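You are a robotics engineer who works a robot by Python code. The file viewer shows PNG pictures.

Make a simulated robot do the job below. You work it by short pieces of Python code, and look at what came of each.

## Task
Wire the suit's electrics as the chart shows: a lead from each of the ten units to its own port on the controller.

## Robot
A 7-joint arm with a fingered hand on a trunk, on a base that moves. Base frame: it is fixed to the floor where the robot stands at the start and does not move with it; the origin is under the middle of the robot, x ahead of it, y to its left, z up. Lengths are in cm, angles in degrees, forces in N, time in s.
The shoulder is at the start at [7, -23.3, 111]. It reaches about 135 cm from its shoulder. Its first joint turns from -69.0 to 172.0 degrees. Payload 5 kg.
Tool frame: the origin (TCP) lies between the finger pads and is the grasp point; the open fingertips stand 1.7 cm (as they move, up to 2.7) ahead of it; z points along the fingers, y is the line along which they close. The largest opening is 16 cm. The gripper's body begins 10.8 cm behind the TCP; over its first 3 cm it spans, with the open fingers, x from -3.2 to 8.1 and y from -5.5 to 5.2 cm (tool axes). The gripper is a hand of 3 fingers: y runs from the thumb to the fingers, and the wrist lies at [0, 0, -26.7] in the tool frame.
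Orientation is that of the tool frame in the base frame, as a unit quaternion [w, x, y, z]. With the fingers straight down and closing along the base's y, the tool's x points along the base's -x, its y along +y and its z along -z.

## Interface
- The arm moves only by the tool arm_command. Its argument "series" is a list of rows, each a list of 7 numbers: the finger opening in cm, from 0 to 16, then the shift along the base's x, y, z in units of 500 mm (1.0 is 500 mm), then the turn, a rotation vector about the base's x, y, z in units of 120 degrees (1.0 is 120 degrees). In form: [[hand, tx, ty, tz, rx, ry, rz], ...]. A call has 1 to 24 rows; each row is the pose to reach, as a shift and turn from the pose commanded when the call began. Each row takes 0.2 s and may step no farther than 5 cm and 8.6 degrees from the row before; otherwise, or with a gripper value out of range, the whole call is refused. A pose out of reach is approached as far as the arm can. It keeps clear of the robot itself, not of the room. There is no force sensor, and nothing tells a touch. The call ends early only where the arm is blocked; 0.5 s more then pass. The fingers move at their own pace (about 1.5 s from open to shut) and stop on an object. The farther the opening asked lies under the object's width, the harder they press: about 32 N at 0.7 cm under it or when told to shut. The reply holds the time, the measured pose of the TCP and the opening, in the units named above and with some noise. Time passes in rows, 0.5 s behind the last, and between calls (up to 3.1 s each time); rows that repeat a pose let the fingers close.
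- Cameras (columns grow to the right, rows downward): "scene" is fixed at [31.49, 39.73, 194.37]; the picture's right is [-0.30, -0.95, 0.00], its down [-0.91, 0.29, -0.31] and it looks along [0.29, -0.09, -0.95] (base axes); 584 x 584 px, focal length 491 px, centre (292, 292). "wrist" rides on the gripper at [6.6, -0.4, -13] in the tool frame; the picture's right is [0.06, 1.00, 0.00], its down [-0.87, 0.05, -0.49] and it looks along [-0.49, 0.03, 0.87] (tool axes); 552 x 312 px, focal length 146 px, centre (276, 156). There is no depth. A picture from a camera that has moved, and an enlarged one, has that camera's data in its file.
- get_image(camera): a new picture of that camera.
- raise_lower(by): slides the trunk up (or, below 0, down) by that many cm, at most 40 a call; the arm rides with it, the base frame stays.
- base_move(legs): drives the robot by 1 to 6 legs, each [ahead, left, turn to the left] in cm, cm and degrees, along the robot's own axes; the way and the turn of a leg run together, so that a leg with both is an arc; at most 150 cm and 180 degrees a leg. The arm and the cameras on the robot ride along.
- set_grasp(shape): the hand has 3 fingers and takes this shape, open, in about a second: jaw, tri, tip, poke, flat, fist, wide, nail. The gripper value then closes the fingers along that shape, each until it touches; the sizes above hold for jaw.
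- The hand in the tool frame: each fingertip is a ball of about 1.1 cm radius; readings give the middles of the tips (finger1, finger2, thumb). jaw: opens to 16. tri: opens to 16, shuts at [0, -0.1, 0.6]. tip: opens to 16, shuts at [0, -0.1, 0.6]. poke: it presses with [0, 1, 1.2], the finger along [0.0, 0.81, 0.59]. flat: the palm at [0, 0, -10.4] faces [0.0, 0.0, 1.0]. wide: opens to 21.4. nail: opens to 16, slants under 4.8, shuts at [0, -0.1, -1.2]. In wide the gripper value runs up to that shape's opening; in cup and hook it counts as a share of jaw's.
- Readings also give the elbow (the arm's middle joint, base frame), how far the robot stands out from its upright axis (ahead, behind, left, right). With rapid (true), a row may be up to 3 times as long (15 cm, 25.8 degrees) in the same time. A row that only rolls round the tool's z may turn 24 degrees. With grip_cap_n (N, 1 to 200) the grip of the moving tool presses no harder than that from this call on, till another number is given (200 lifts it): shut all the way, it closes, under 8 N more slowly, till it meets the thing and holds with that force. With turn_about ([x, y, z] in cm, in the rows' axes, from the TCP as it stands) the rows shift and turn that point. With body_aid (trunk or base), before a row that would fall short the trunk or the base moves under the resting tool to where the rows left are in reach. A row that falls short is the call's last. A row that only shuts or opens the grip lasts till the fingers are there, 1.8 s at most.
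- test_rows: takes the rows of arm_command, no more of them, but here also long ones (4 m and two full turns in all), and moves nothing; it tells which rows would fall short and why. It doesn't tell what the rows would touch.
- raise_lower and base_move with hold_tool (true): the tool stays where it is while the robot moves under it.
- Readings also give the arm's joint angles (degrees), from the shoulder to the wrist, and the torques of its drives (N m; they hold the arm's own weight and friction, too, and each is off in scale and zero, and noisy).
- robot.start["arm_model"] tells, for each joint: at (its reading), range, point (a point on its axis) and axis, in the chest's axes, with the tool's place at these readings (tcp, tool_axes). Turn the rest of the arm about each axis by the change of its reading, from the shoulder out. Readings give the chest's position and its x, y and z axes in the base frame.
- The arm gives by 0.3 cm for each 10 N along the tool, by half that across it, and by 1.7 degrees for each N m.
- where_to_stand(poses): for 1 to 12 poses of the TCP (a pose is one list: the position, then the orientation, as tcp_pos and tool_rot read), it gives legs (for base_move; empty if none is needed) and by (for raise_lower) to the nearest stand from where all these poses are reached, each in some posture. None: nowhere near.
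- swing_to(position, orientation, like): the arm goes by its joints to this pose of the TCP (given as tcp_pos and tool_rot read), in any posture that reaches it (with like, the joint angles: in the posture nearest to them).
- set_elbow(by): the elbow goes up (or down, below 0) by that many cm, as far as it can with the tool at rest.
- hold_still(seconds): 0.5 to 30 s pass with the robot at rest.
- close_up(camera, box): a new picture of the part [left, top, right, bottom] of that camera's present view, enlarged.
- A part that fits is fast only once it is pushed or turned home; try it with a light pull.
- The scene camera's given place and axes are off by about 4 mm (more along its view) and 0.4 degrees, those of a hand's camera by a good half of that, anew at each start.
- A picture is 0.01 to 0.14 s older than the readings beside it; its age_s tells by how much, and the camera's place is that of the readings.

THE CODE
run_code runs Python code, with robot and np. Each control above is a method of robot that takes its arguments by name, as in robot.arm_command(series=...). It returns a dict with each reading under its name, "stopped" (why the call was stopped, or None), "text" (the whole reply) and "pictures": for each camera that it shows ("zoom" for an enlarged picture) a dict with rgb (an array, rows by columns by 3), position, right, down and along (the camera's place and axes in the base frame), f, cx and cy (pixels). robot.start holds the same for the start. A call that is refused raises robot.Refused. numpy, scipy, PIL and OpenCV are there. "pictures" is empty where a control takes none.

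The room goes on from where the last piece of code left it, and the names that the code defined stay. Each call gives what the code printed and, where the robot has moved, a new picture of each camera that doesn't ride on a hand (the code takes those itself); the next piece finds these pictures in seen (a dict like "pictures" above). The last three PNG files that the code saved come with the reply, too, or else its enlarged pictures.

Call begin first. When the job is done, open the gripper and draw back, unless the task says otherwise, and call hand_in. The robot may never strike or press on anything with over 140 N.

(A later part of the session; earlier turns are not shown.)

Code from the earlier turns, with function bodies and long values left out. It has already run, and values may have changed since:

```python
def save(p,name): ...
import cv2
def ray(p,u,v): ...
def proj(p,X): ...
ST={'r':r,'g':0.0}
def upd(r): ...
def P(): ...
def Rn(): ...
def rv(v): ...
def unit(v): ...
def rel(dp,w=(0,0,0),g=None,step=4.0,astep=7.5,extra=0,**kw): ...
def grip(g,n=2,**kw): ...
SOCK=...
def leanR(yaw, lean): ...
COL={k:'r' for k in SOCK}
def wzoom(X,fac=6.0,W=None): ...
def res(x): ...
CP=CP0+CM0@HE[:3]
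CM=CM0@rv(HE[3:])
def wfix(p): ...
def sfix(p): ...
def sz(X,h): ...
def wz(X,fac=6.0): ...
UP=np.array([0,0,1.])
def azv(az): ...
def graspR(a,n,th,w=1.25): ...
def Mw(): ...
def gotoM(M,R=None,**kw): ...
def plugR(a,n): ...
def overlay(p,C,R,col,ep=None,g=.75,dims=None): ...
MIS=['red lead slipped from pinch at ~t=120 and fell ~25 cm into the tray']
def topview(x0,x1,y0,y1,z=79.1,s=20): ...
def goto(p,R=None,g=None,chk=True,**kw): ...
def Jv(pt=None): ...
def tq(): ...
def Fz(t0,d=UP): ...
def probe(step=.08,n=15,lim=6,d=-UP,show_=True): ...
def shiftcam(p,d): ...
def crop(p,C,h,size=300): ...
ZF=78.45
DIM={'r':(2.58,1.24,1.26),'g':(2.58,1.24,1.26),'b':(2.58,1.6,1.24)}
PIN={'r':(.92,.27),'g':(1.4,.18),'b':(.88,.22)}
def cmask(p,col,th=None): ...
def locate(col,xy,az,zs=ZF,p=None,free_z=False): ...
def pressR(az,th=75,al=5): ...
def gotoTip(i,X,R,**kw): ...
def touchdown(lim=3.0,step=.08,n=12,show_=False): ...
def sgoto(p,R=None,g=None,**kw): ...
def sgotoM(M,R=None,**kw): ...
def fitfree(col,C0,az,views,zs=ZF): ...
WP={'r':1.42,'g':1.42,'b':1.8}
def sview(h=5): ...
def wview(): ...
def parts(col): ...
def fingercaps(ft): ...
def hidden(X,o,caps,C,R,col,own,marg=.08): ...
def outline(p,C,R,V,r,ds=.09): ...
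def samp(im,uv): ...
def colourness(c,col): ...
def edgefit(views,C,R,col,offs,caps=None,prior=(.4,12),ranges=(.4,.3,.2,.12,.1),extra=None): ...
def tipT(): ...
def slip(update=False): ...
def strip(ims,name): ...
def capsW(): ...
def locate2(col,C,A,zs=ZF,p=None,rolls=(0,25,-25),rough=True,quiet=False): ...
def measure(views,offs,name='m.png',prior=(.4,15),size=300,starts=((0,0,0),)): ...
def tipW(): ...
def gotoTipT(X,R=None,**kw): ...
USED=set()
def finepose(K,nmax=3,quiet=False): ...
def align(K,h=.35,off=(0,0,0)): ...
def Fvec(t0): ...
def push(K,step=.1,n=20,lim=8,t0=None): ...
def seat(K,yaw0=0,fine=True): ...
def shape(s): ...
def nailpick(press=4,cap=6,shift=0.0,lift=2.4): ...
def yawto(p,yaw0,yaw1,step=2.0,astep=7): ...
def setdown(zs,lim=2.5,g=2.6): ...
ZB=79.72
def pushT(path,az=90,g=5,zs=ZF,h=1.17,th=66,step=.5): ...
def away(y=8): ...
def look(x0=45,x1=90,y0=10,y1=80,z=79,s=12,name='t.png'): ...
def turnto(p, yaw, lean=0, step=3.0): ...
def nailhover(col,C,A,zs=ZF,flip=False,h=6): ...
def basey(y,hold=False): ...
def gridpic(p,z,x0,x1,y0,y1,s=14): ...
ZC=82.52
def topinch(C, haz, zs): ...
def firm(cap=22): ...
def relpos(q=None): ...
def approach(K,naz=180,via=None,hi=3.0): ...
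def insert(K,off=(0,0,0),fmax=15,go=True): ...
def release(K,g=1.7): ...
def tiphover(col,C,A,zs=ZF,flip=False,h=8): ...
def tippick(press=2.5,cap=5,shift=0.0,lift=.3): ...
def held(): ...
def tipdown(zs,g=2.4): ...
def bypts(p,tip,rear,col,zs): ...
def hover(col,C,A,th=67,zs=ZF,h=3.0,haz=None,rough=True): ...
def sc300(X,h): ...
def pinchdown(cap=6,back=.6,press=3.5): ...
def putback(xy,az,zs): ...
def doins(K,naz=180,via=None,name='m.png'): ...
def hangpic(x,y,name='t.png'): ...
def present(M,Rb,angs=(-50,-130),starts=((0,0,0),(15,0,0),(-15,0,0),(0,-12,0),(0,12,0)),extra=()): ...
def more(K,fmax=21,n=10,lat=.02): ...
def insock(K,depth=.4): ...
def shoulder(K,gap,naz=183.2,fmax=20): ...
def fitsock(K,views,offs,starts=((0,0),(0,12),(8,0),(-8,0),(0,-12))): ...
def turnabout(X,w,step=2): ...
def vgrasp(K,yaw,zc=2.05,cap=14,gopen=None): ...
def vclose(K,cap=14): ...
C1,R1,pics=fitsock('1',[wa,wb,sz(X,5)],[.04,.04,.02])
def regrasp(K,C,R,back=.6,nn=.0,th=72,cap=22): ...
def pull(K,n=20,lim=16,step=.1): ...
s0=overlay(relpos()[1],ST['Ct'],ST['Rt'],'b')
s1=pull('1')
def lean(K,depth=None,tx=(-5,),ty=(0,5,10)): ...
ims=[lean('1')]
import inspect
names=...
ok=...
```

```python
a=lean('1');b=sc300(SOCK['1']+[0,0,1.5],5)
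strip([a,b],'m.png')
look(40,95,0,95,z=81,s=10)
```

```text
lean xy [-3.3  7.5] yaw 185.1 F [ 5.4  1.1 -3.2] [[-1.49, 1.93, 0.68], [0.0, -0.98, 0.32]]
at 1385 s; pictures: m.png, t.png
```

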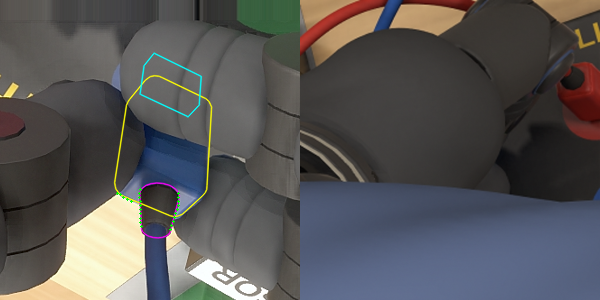

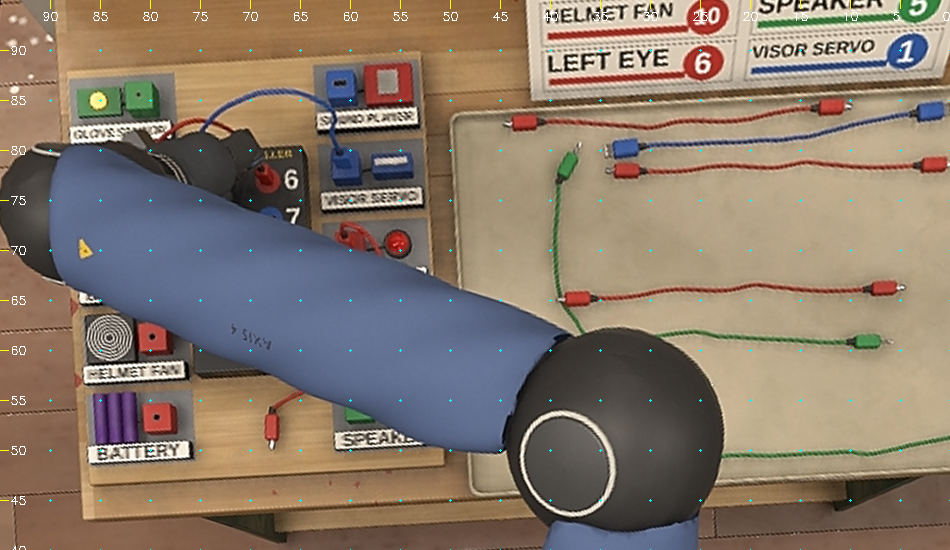

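```python
ims=[]
for i in range(4):
    rel([0.0,-.17,-.03]);ims.append(lean('1'))
    if Fvec(ST['t0'])[1]>8:break
strip(ims,'m.png')
```

```text
lean xy [-3.5  6.7] yaw 184.4 F [ 7.2  3.2 -4.9] [[-1.49, 1.93, 0.68], [0.0, -0.98, 0.32]]
lean xy [-4.1  5.1] yaw 183.6 F [ 7.4  5.4 -4.3] [[-1.55, 1.96, 0.8], [-0.02, -0.83, 0.25]]
lean xy [-4.2  3. ] yaw 184.4 F [ 8.5  6.5 -5.9] [[-1.55, 1.96, 0.8], [-0.02, -0.83, 0.25]]
lean xy [-5.1  0.8] yaw 184.8 F [ 9.4  8.2 -4.5] [[-1.55, 1.96, 0.8], [-0.02, -0.83, 0.25]]
at 1387 s; pictures: scene, m.png
```

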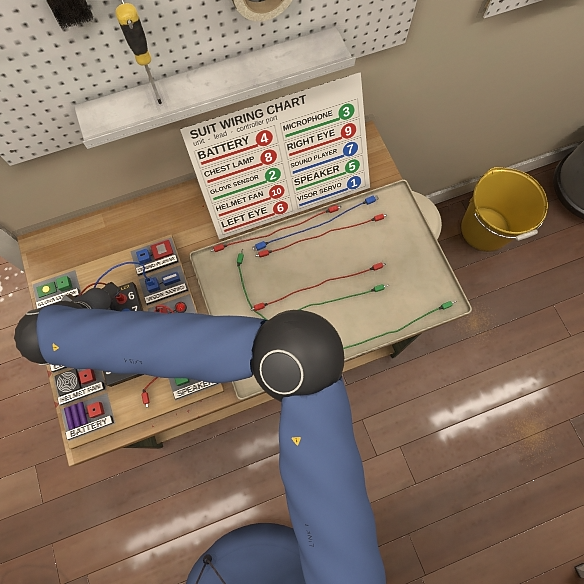

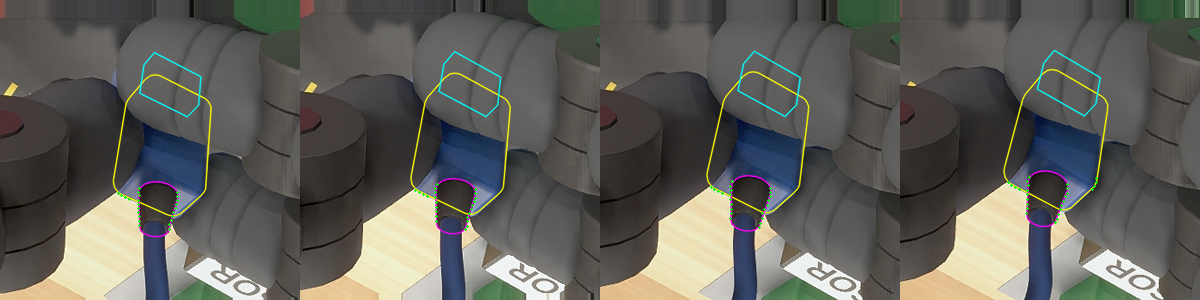

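```python
ims=[]
for i in range(3):
    rel([0.12,0.0,-.08]);ims.append(lean('1',tx=(-5,0),ty=(0,4)))
strip(ims,'m.png')
```

```text
lean xy [-3.   0.3] yaw 183.1 F [ 6.4  7.  -4.1] [[-1.51, 2.09, 0.69], [-0.02, -0.83, 0.25]]
lean xy [-1.4  0.1] yaw 182.0 F [ 5.8  6.3 -3.1] [[-1.51, 2.09, 0.69], [0.05, -0.76, 0.27]]
lean xy [-2.  -1.7] yaw 180.5 F [ 6.1  6.3 -5. ] [[-1.51, 2.09, 0.69], [-0.07, -0.7, 0.28]]
at 1388 s; pictures: scene, m.png
```

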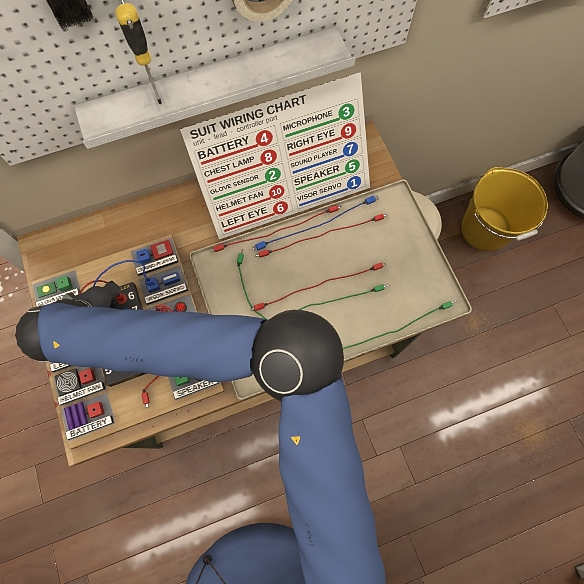

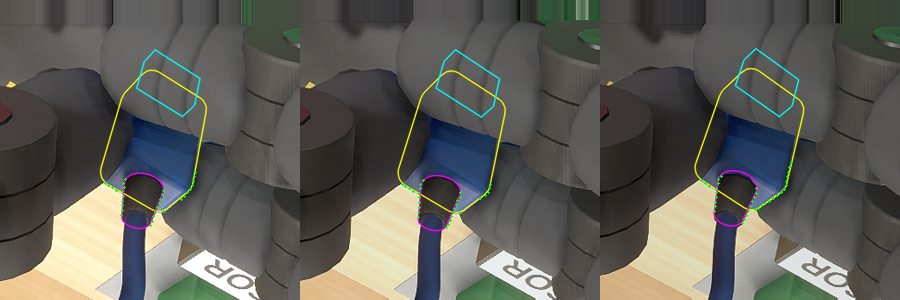

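```python
ims=[]
for i in range(14):
    rel([0.0,0.0,-.11]);f=Fvec(ST['t0']);r1,q=relpos();print(i,f.round(1),'rel %.2f'%r1,'M',Mw())
    if i%3==2: ims.append(lean('1',tx=(-3,),ty=(0,4)))
    if f[2]>14:break
ims.append(lean('1',tx=(-3,),ty=(0,4)))
strip(ims,'m.png')
```

```text
0 [ 6.1  5.  -5.1] rel nan M [76.66 71.83 84.33]
1 [ 4.   5.4 -0.7] rel nan M [76.66 71.82 84.31]
2 [4.1 5.2 1.3] rel nan M [76.69 71.84 84.15]
lean xy [-3.5 -2.2] yaw 180.1 F [4.1 5.2 1.3] [[-1.51, 2.09, 0.69], [-0.07, -0.7, 0.28]]
3 [6.2 5.1 2.6] rel nan M [76.68 71.85 84.14]
4 [5.  2.9 4.7] rel -1.43 M [76.66 71.75 84.12]
5 [5.5 4.4 5.5] rel -1.46 M [76.67 71.75 84.09]
lean xy [-3.4 -1.8] yaw 178.4 F [5.5 4.4 5.5] [[-1.51, 2.09, 0.69], [-0.07, -0.7, 0.28]]
6 [4.9 4.6 5.9] rel -1.51 M [76.69 71.74 84.01]
7 [4.  4.5 7.3] rel -1.52 M [76.7  71.74 84.  ]
8 [2.8 4.7 9.6] rel -1.51 M [76.7  71.74 83.99]
lean xy [-3.5 -2.2] yaw 178.7 F [2.8 4.7 9.6] [[-1.51, 2.09, 0.69], [-0.07, -0.7, 0.28]]
9 [ 1.3  2.8 13.2] rel -1.56 M [76.7  71.75 83.97]
10 [ 3.8  2.6 14.7] rel -1.63 M [76.76 71.77 84.11]
lean xy [-2.9 -1.8] yaw 178.6 F [ 3.8  2.6 14.7] [[-1.51, 2.09, 0.69], [-0.07, -0.7, 0.28]]
at 1393 s; pictures: scene, m.png
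```

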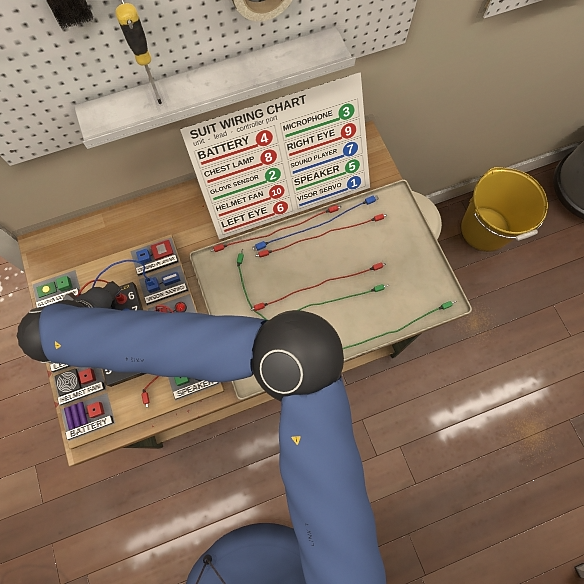

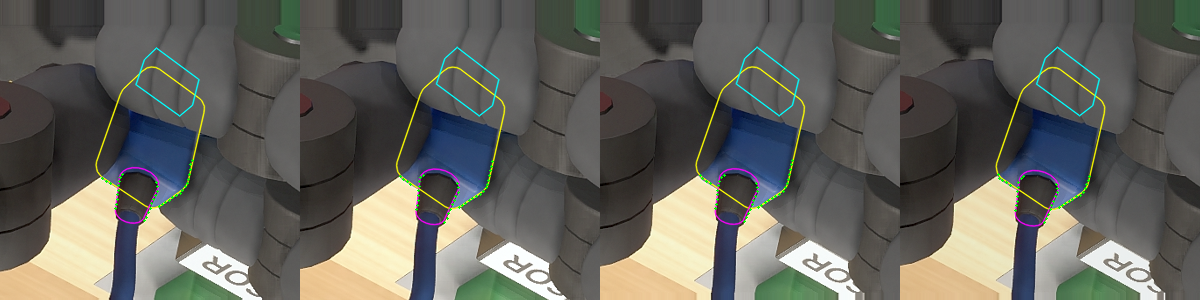

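```python
for i in range(3):
    rel([0.03,0.04,-.1]);f=Fvec(ST['t0']);print(f.round(1))
    if f[2]>18:break
rel([0,.15,.4]);grip(2.6,3);USED.add('1');print(ST['r']['fingertips'],Fvec(ST['t0']).round(1))
rel([0,.3,.1]);
a=seat('1',yaw0=3.2);b=lean('1',tx=(-3,),ty=(0,4))
strip([a,b],'m.png');save(robot.get_image(camera='wrist')['pictures']['wrist'],'w.png')
```

```text
[ 1.4  3.  17.9]
[ 0.9  2.  18.8]
[[1.46, 0.58, -0.08], [-1.46, 2.04, 0.5], [0.03, -2.02, 0.27]] [3.4 3.1 8.3]
seat 1 gap -0.14 +- 0.03 xy [ 0.01 -0.01] tilt [-0.2  0.3]
lean xy [-4.4 -2.3] yaw 185.4 F [4.  0.7 4.6] [[-1.5, 1.88, 0.5], [0.05, -2.09, 0.33]]
at 1396 s; pictures: scene, m.png, w.png
```

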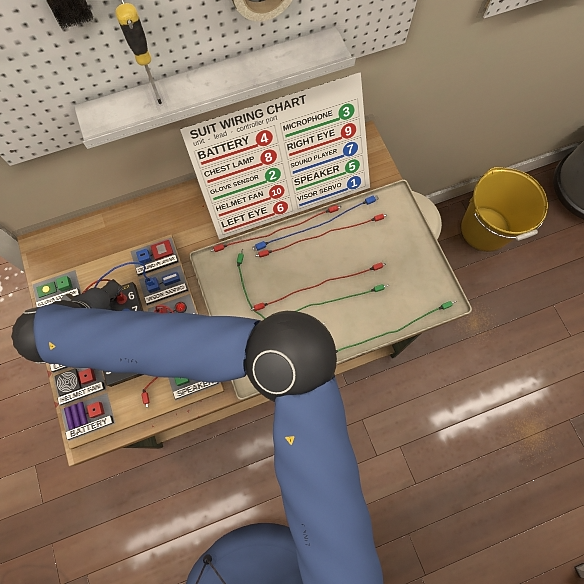

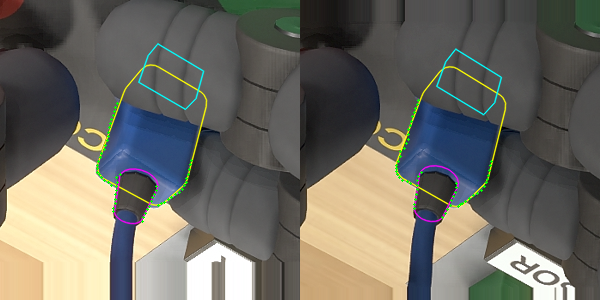

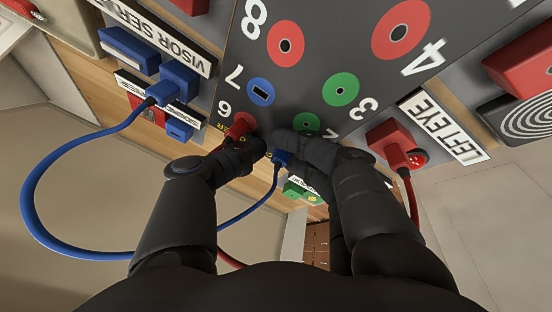

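```python
n=azv(183)
rel([0,.15,.3]);grip(3.0,2);print(ST['r']['fingertips'],Fvec(ST['t0']).round(1))
rel(n*.6+UP*1.0,step=.5);rel(n*1.5+UP*1.5,step=.7);print(Fvec(ST['t0']).round(1))
w1=wz(SOCK['1']+[0,0,1.5],6);save(robot.get_image(camera='wrist')['pictures']['wrist'],'w.png')
rel(n*2+UP*2,step=1);print(Fvec(ST['t0']).round(1),ST['r']['fingertips'])
w2=wz(SOCK['1']+[0,0,1.5],6)
C,R,pics=fitsock('1',[w1,w2],[.05,.05]);strip(pics,'m.png');save(robot.get_image(camera='wrist')['pictures']['wrist'],'w2.png')
```

```text
[[1.46, 1.46, 0.15], [-1.52, 2.64, 0.72], [0.05, -2.65, 0.55]] [  4.9 -11.   10.2]
[  5.6  -3.6 -12.7]
[  6.4  -3.2 -13.9] [[1.54, 2.53, 0.59], [-1.49, 2.57, 0.61], [-0.02, -2.7, 0.51]]
tip-socket [ 0.17 -0.   -0.63] top leans xy [-10.9  -3.5] yaw 190.2 sd [0.11 0.05 0.1  1.39 0.78 0.43]
at 1402 s; pictures: scene, w.png, m.png, w2.png
```

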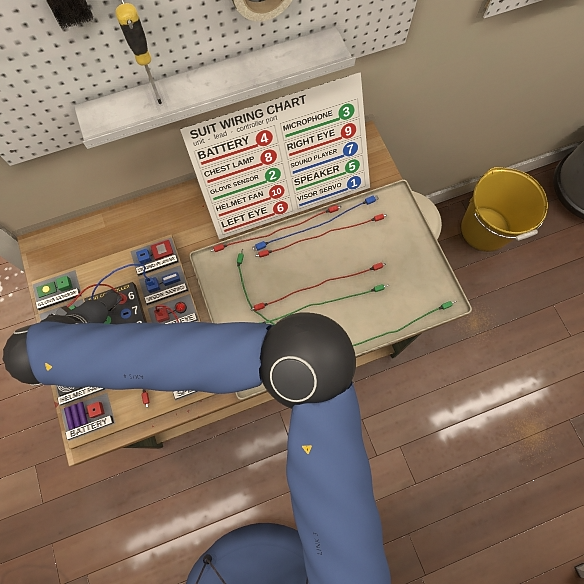

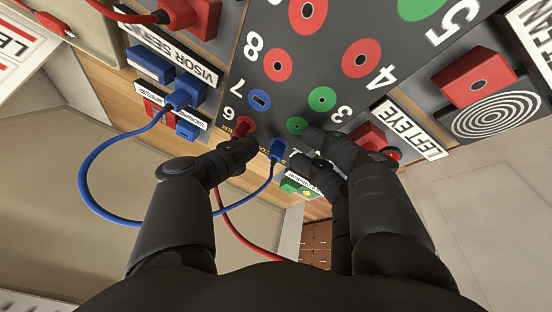

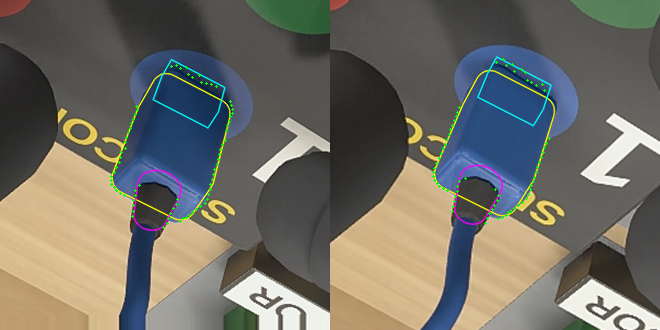

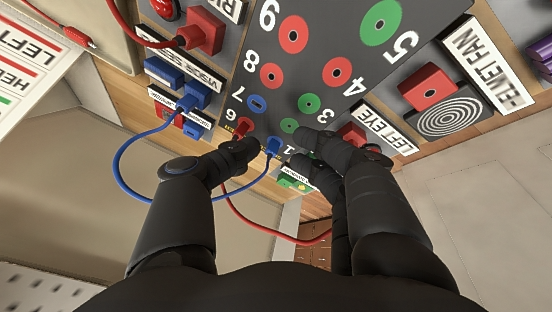

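```python
rel(n*3+UP*6,g=4,step=2)
w3=wz(SOCK['1']+[0,0,1.5],6)
turnto([68,58,104],180,20)
w4=wz(SOCK['1']+[0,0,1.5],6)
s1=sz(SOCK['1']+[0,0,1.5],8)
print(ST['r']['joint angles'])
strip([crop(p,SOCK['1']+[0,0,1.8],3,330)['rgb'] for p in (w2,w3,w4,s1)],'m.png')
```

```text
[134.1, 22.2, -115.5, 99.1, -70.7, 19.3, 74.5]
at 1405 s; pictures: scene, m.png
```

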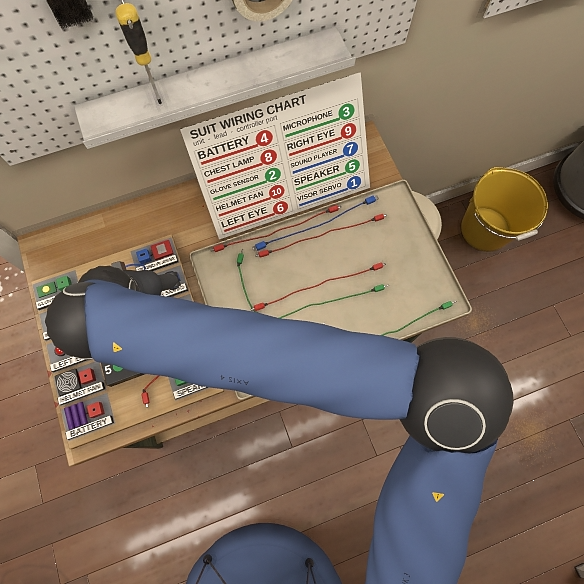

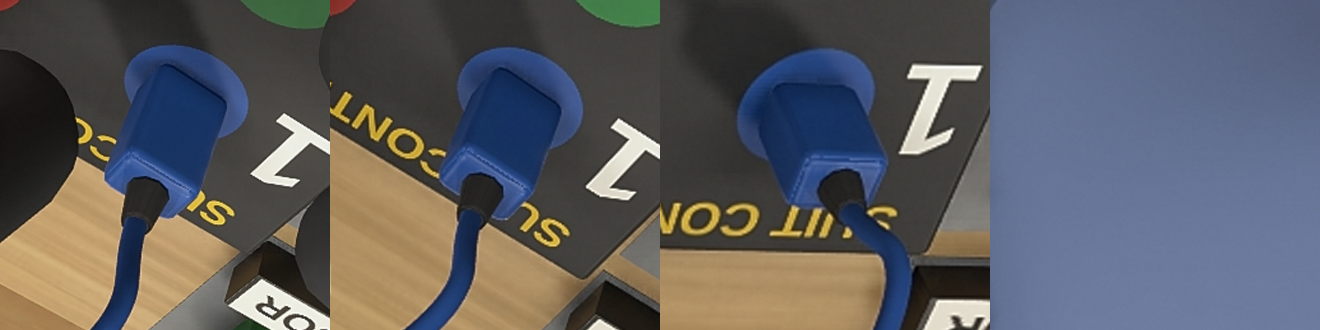

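```python
away(8)
s1=sz(SOCK['1']+[0,0,1.5],8)
C,R,pics=fitsock('1',[w2,w4,s1],[.08,.08,.05]);strip(pics,'m.png')
look(42,94,-12,92,z=80,s=11)
```

```text
tip-socket [ 0.31  0.08 -0.92] top leans xy [-6.4 -2.2] yaw 180.0 sd [0.06 0.05 0.11 1.51 0.74 0.5 ]
at 1408 s; pictures: scene, m.png, t.png
```

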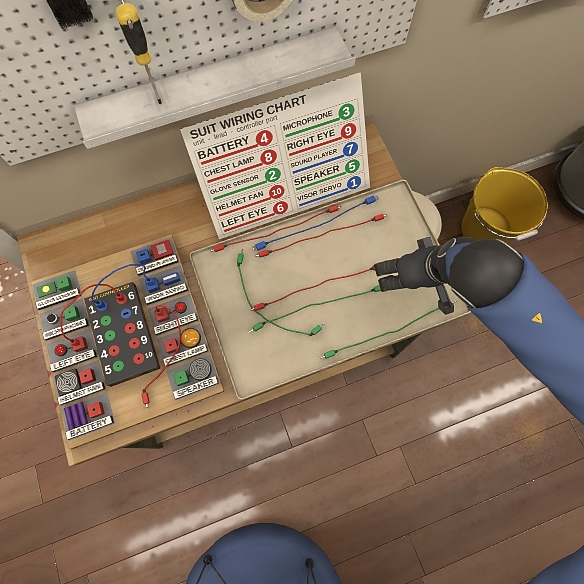

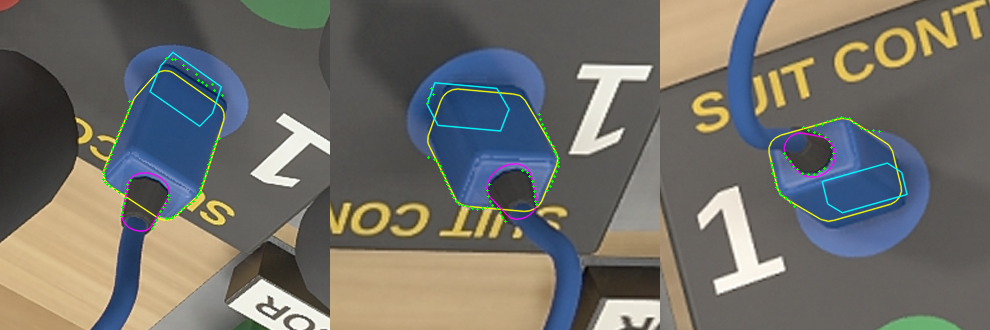

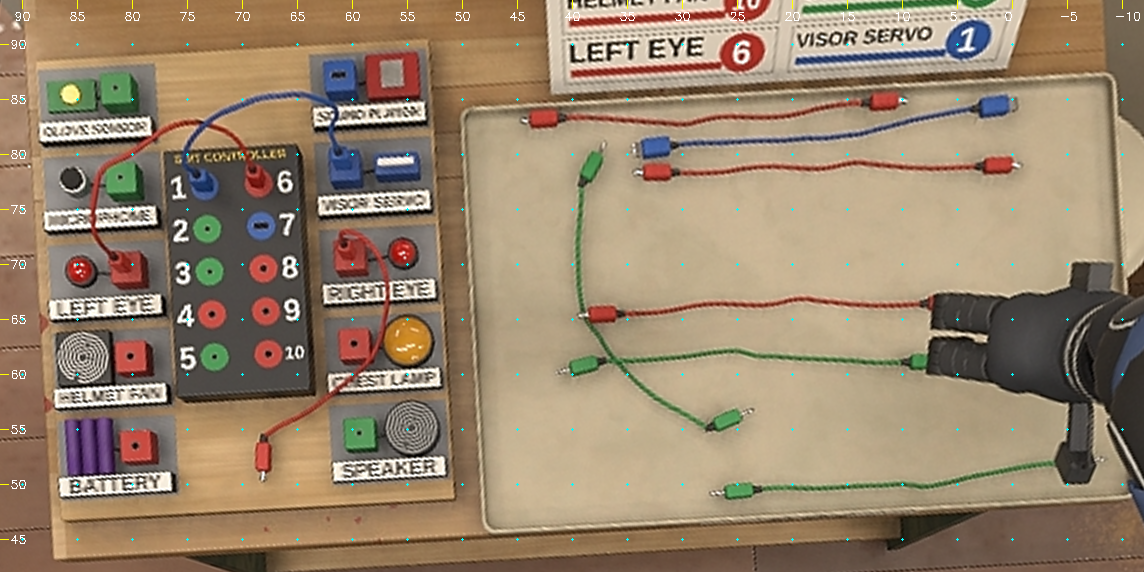

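```python
def ideal(K,views,yaw=183.2):
    col=COL[K];C=SOCK[K]+[0,0,DIM[col][0]/2];R=plugR(-UP,azv(yaw));o=[]
    for p in views:
        q=crop(p,SOCK[K]+[0,0,1.5],2.6,400);im=overlay(q,C,R,col)
        if K.isdigit():
            cir=SOCK[K]+np.array([[np.cos(t),np.sin(t),0] for t in np.arange(0,6.3,.1)])*1.25
            cv2.polylines(im,[((proj(q,cir)-.5)*16).astype(np.int32)],True,(255,255,255),1,cv2.LINE_AA,4)
        o.append(im)
    return o
strip(ideal('1',[w2,w4,s1]),'m.png')
```

```text
at 1408 s; pictures: m.png
```

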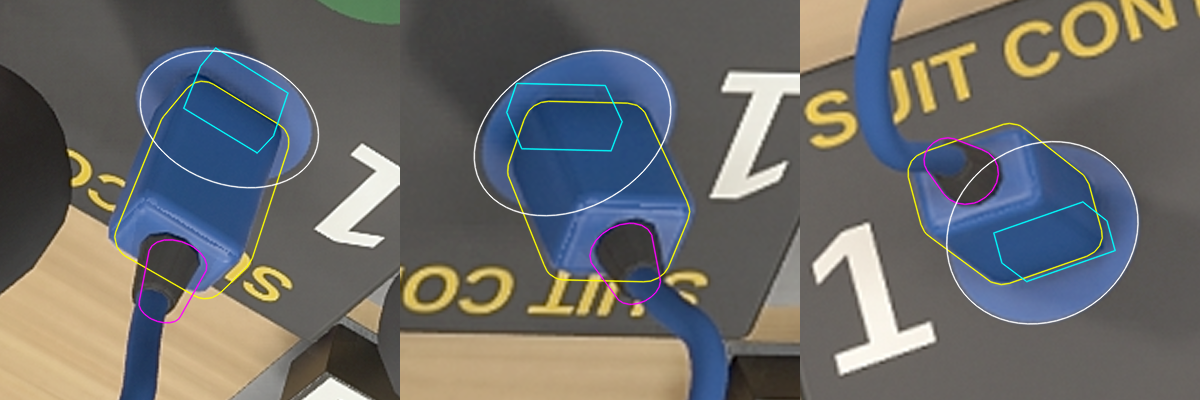

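```python
basey(45)
C,A=tiphover('r',[66.8,5.9],-90)
strip([ST['loc'],cv2.resize(ST['wide']['rgb'],(531,300))],'m.png');print(ST['r']['joint angles'])
```

```text
plug r [66.82  6.13 79.09] az -87.2 roll 0 err 0.024
[130.2, 39.5, -136.5, 93.5, -69.9, 28.3, -43.5]
at 1415 s; pictures: scene, m.png
```

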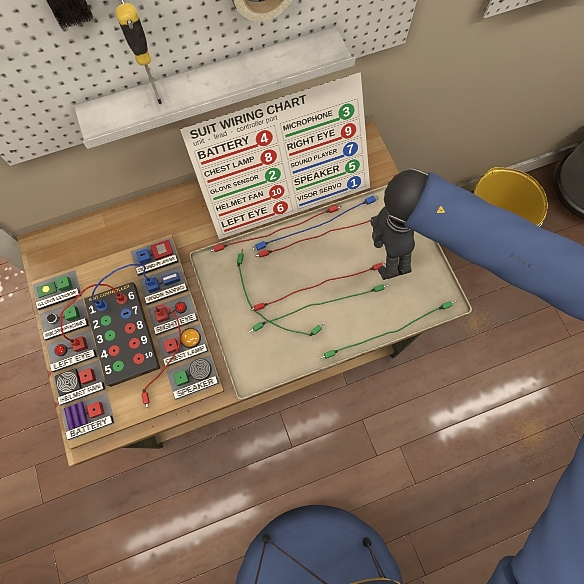

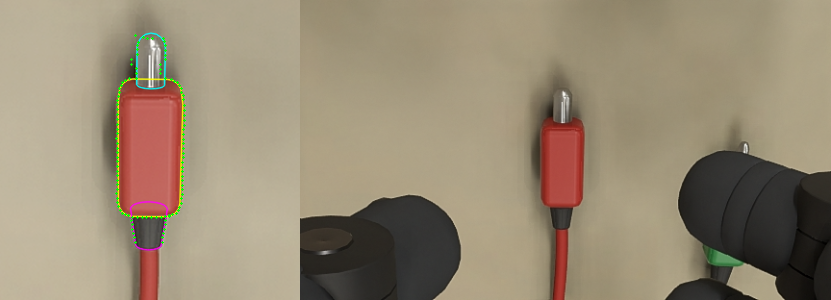

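```python
a=tippick();rel([3.2,-10.5,0],step=1.0);b=held();tipdown(ZF);rel([0,0,8])
strip([a,b],'m.png');look(42,94,-12,52,z=79,s=12)
```

```text
tip [(79.6, 2.4), (79.51, 6.5)] tips over floor [1.   1.05 1.15] width 0.84 0.79
at 1436 s; pictures: scene, m.png, t.png
```

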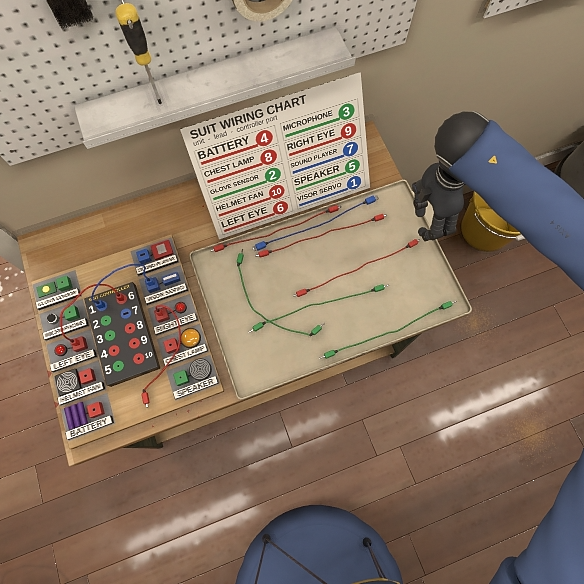

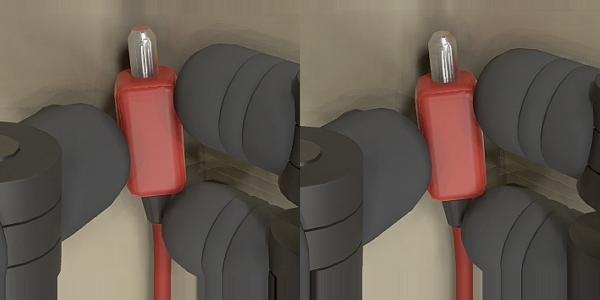

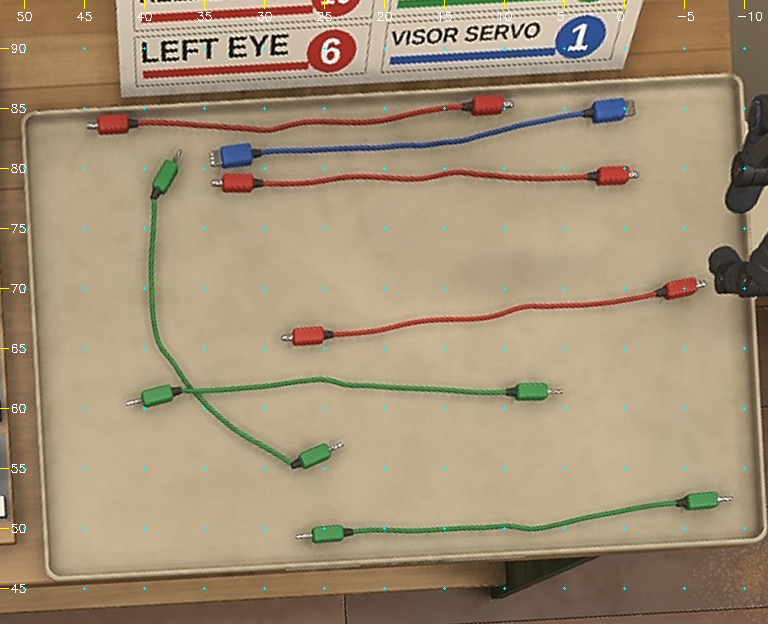

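```python
away(20);basey(62)
C,A=nailhover('r',[52.5,68.2],180,zs=ZB)
strip([ST['loc'],cv2.resize(ST['wide']['rgb'],(531,300))],'m.png');print(ST['r']['joint angles'])
save(robot.get_image(camera='wrist')['pictures']['wrist'],'w.png')
```

```text
plug r [52.42 67.93 80.4 ] az 179.3 roll -2 err 0.028
[122.6, 13.0, -112.4, 107.4, -67.0, 25.7, 93.3]
at 1450 s; pictures: scene, m.png, w.png
```

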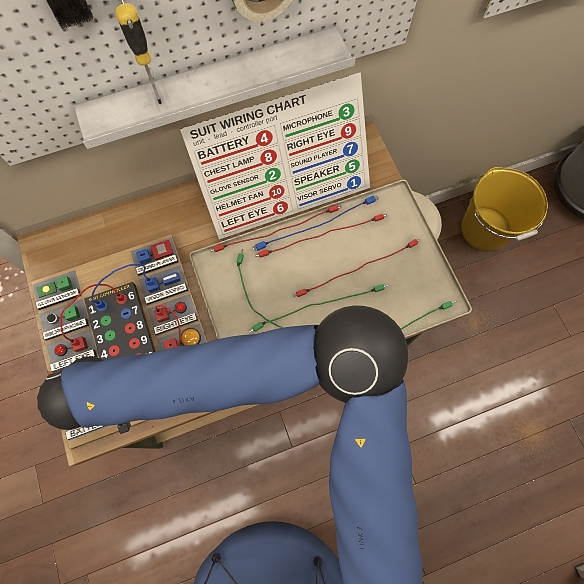

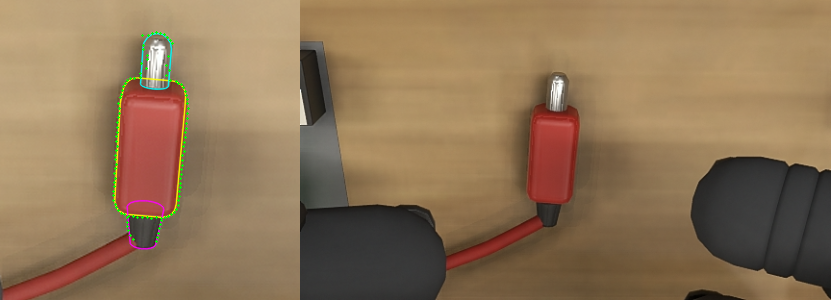

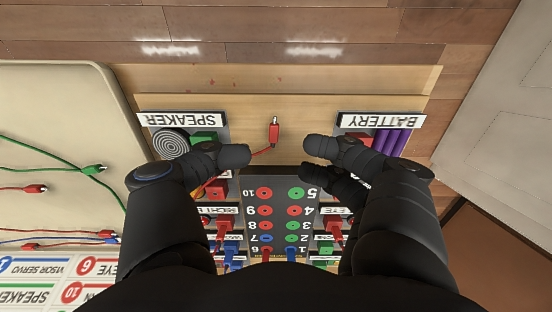

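```python
a=nailpick(press=3);grip(0,2,grip_cap_n=8);rel([0,-1,6],step=1.5);b=held()
strip([a,b],'m.png');print(P(),ST['r']['fingertips'])
```

```text
nail [(78.96, 2.8), (78.94, 4.5)] tips over floor [0.99 1.03 1.05] width 1.14 0.98
[52.63 66.9  87.88] [[1.48, 1.37, -1.2], [-1.43, 1.53, -1.25], [0.02, -1.69, -1.34]]
at 1461 s; pictures: scene, m.png
```

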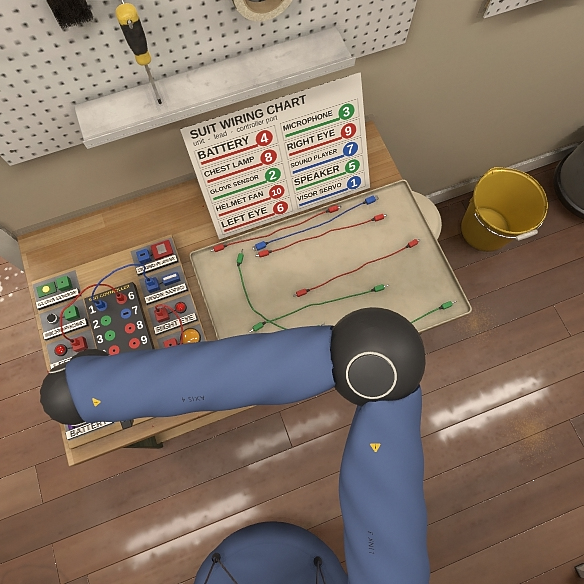

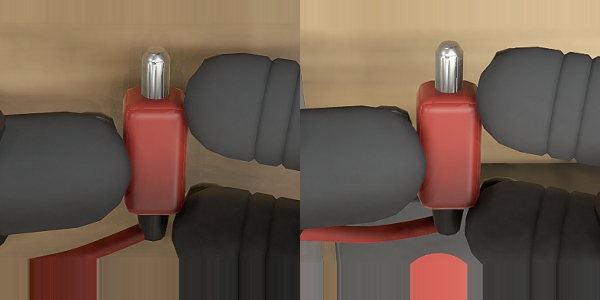

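```python
yawto([54,55,89],179.3,210);yawto([61,45,88],210,245);yawto([73,43.6,85],245,272)
goto([73,43.6,83],leanR(272,0),step=1.5);a=held();setdown(ZF);rel([0,-2,8],step=2)
away(8);look(42,94,-12,92,z=80,s=11);strip([a],'m.png')
```

```text
down [(78.11, 0.9), (77.98, 3.4)] tips z [79.77 79.76 79.82]
at 1483 s; pictures: scene, t.png, m.png
```

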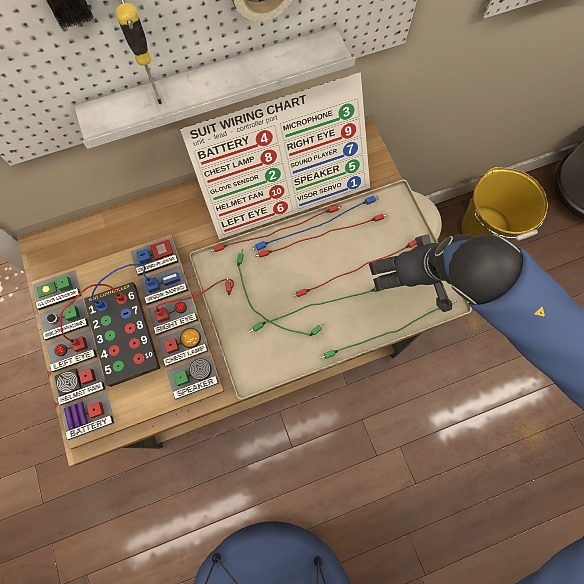

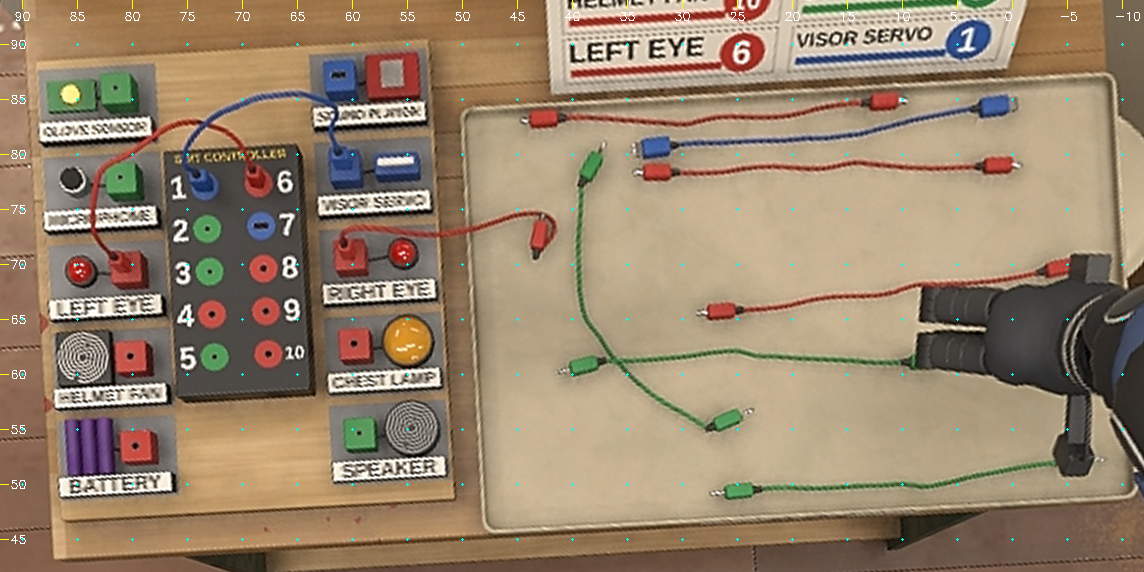

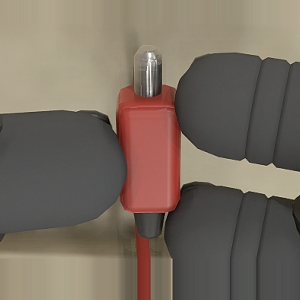

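```python
save(sz([72.5,44,80],6),'m.png')
```

```text
at 1483 s; pictures: m.png
```

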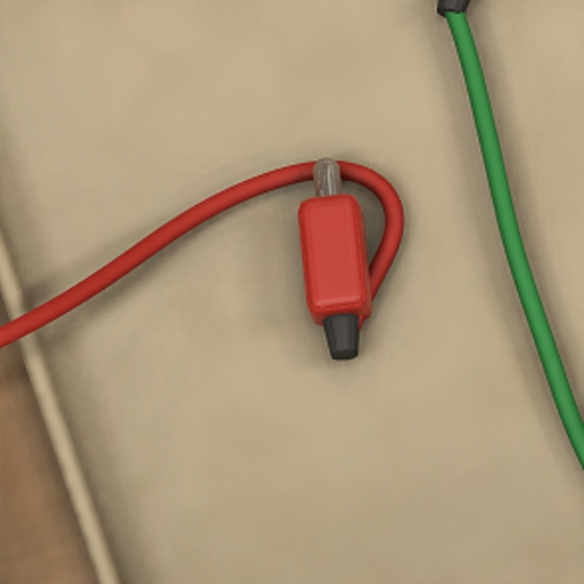

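```python
basey(45)
C,A=nailhover('g',[61.4,7.8],-92,flip=True)
strip([ST['loc'],cv2.resize(ST['wide']['rgb'],(531,300))],'m.png');print(ST['r']['joint angles'])
```

```text
plug g [61.48  7.71 79.12] az -89.6 roll -3 err 0.021
[128.0, 45.5, -129.9, 102.4, -73.7, 22.2, 143.1]
at 1491 s; pictures: scene, m.png
```

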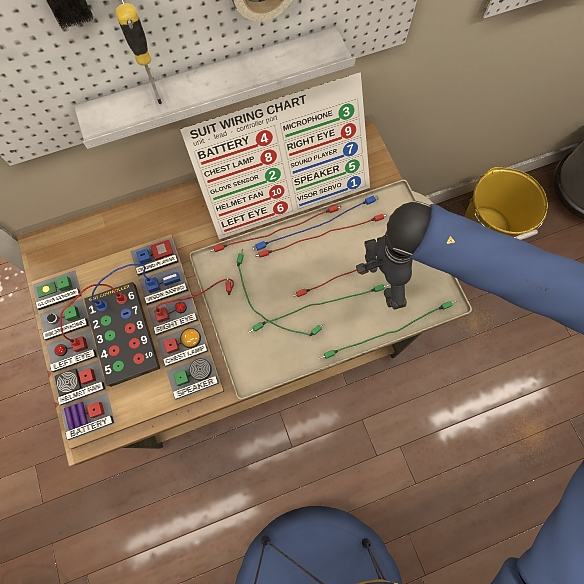

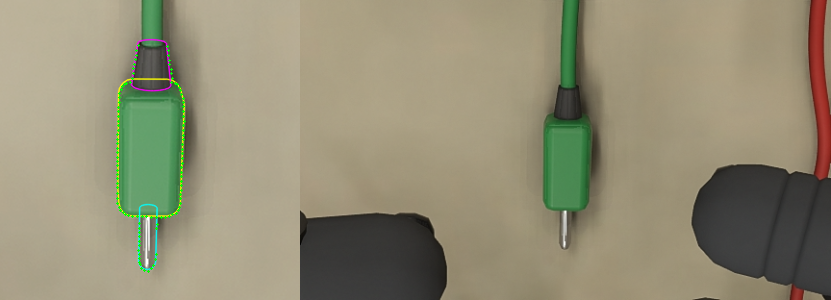

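```python
a=nailpick(press=3);grip(0,2,grip_cap_n=8);rel([0,1.5,7],step=1.5);b=held()
strip([a,b],'m.png');print(P(),ST['r']['fingertips'])
```

```text
nail [(77.68, 0.9), (77.66, 3.6)] tips over floor [1.07 1.01 1.05] width 1.06 0.9
[61.59  8.88 87.4 ] [[1.52, 1.32, -1.12], [-1.51, 1.51, -1.1], [-0.01, -1.75, -1.31]]
at 1502 s; pictures: scene, m.png
```

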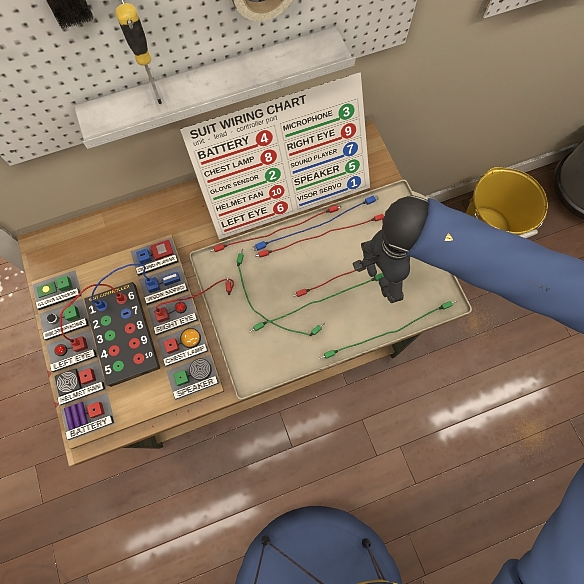

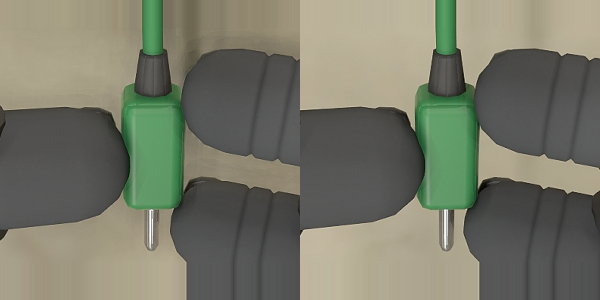

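```python
R=Rn()
for p in ([61.4,14,95],[61.2,22,102],[61,31,107],[60.8,34,110]):sgoto(p,R,step=2)
rel([0,1,5],step=1.2)
upd(robot.hold_still(seconds=1.5))
print(P(),ST['r']['joint angles']);save(robot.get_image(camera='wrist')['pictures']['wrist'],'w.png');strip([held()],'m.png')
```

```text
[ 60.76  35.05 114.99] [146.5, 16.9, -128.3, 88.8, -76.1, 53.2, 149.4]
at 1511 s; pictures: scene, w.png, m.png
```

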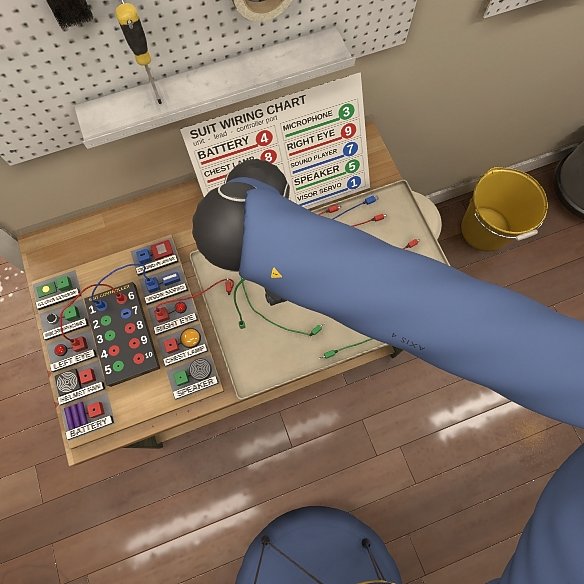

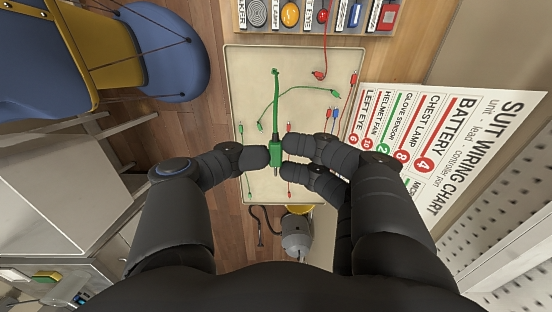

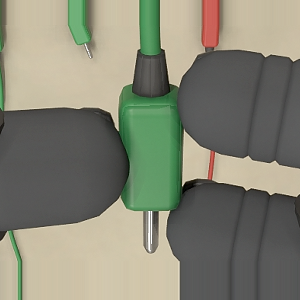

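```python
def tri(pa,ua,pb,ub):
    o1,d1=ray(pa,*ua);o2,d2=ray(pb,*ub);t=np.linalg.lstsq(np.stack([d1,-d2],1),o2-o1,rcond=None)[0];return (o1+d1*t[0]+o2+d2*t[1])/2,np.linalg.norm(o1+d1*t[0]-o2-d2*t[1])
W=wfix(robot.get_image(camera='wrist')['pictures']['wrist']);S=sfix(robot.get_image(camera='scene')['pictures']['scene'])
X,e=tri(W,(275,71),S,(241,324));print(X,e,X-P())
yawto([58,38,118],90.4,135,step=1.5,astep=4)
basey(66);print(P(),ST['r']['joint angles'])
```

```text
[60.15 42.5  88.95] 0.23023455597777912 [ -0.61   7.45 -26.04]
[ 58.45  60.1  118.18] [151.9, 13.2, -132.1, 90.1, -70.4, 59.2, 109.1]
at 1518 s; pictures: scene
```

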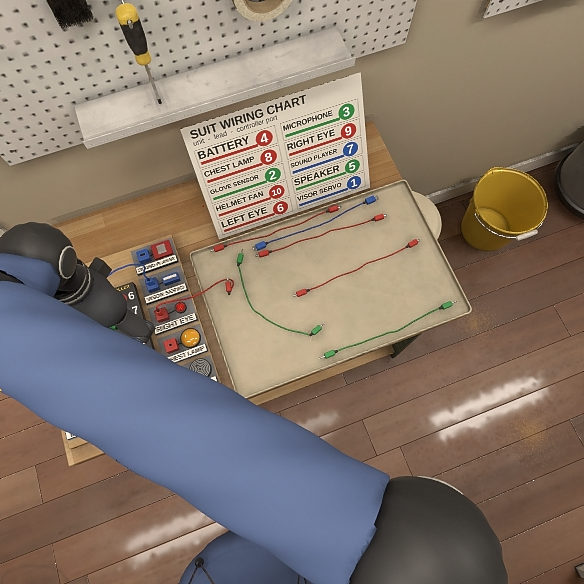

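```python
sgoto([57.2,66.3,116],leanR(135,0),step=1);sgoto([57.2,66.3,109.6],leanR(135,0),step=1);upd(robot.hold_still(seconds=2))
hangpic(53,69);save(robot.get_image(camera='wrist')['pictures']['wrist'],'w.png')
```

```text
at 1528 s; pictures: scene, t.png, w.png
```

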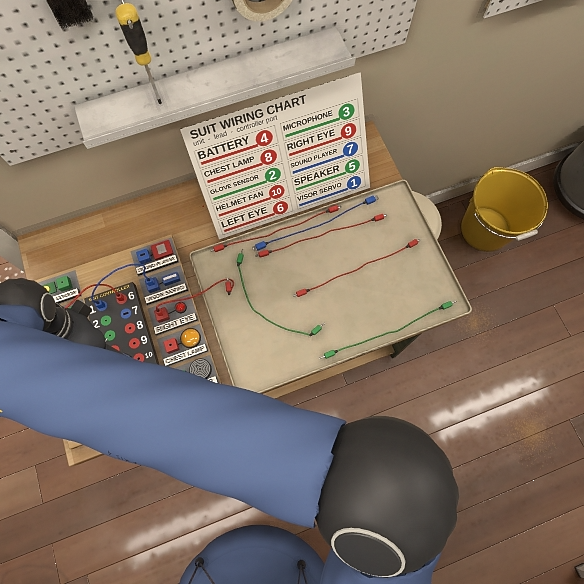

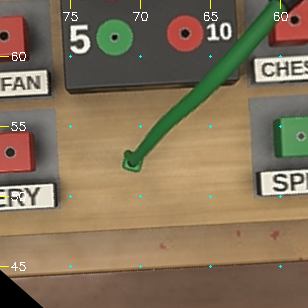

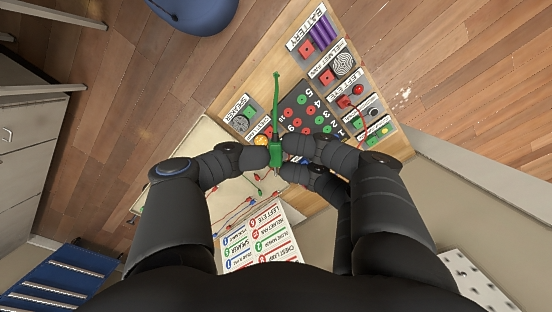

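```python
rel([-1.2,1.2,0],step=.5);upd(robot.hold_still(seconds=1))
rel([0,-.8,-2.0],step=.5)
sgoto([54.5,61,105],leanR(130,0),step=1);sgoto([54.5,55.5,101],leanR(135,0),step=1)
hangpic(54,66,'a.png')
yawto([58,53,96],135,170,step=1.2);yawto([62.5,57,92],170,215,step=1.2);yawto([63.5,64,89],215,250,step=1.2);yawto([63,70.3,87],250,265,step=1.2)
save(robot.get_image(camera='wrist')['pictures']['wrist'],'w.png');print(ST['r']['joint angles'])
```

```text
[128.2, 10.0, -126.7, 96.2, -57.3, 34.1, -0.4]
at 1546 s; pictures: scene, a.png, w.png
```

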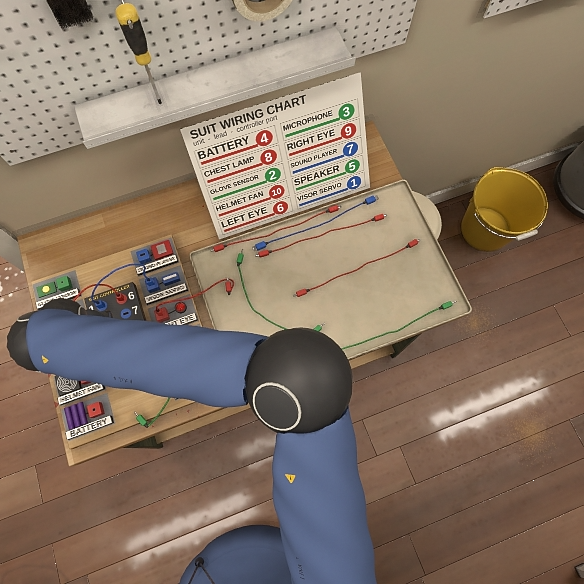

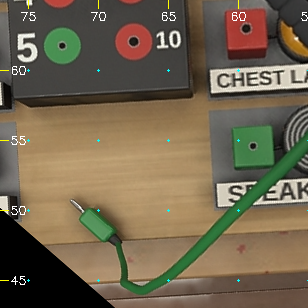

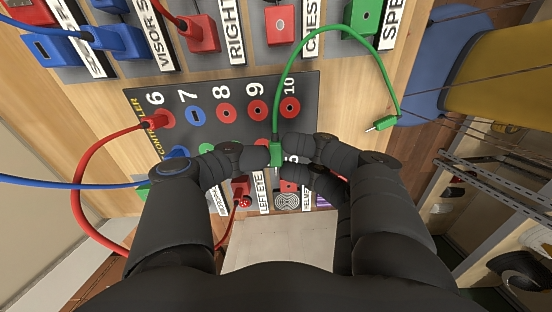

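```python
look(38,62,55,85,z=80,s=25);save(wz([49,69,80],3),'w.png')
```

```text
at 1546 s; pictures: t.png, w.png
```

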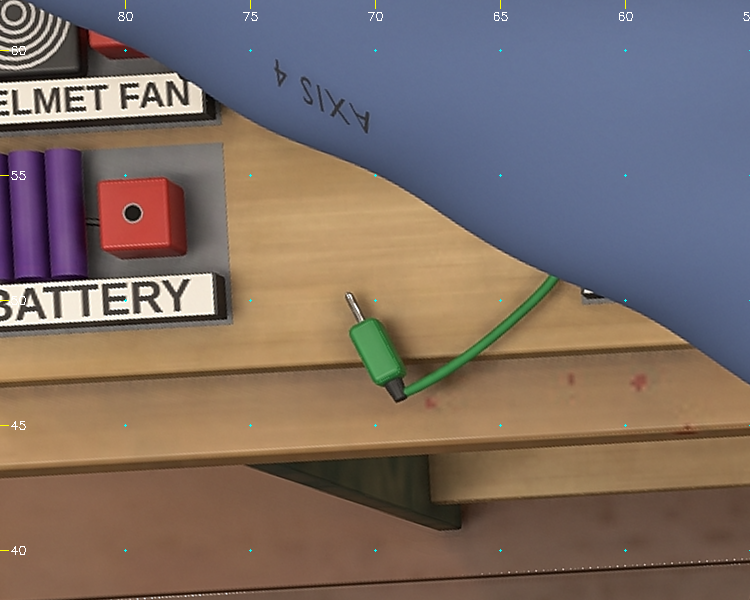

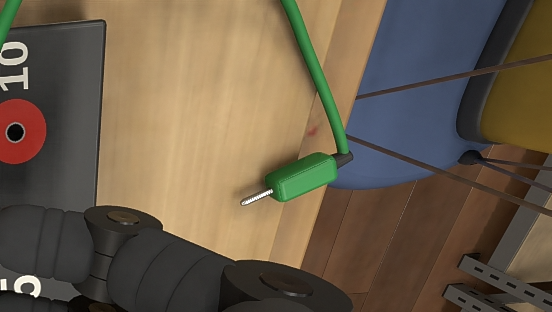

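```python
yawto([63.2,69.8,85],265,275,step=1);setdown(ZC);rel([0,0,6],step=2)
save(robot.get_image(camera='wrist')['pictures']['wrist'],'w.png');hangpic(56,67)
```

```text
down [(81.7, 0.9), (81.67, 2.5)] tips z [83.41 83.56 83.45]
at 1560 s; pictures: scene, w.png, t.png
```

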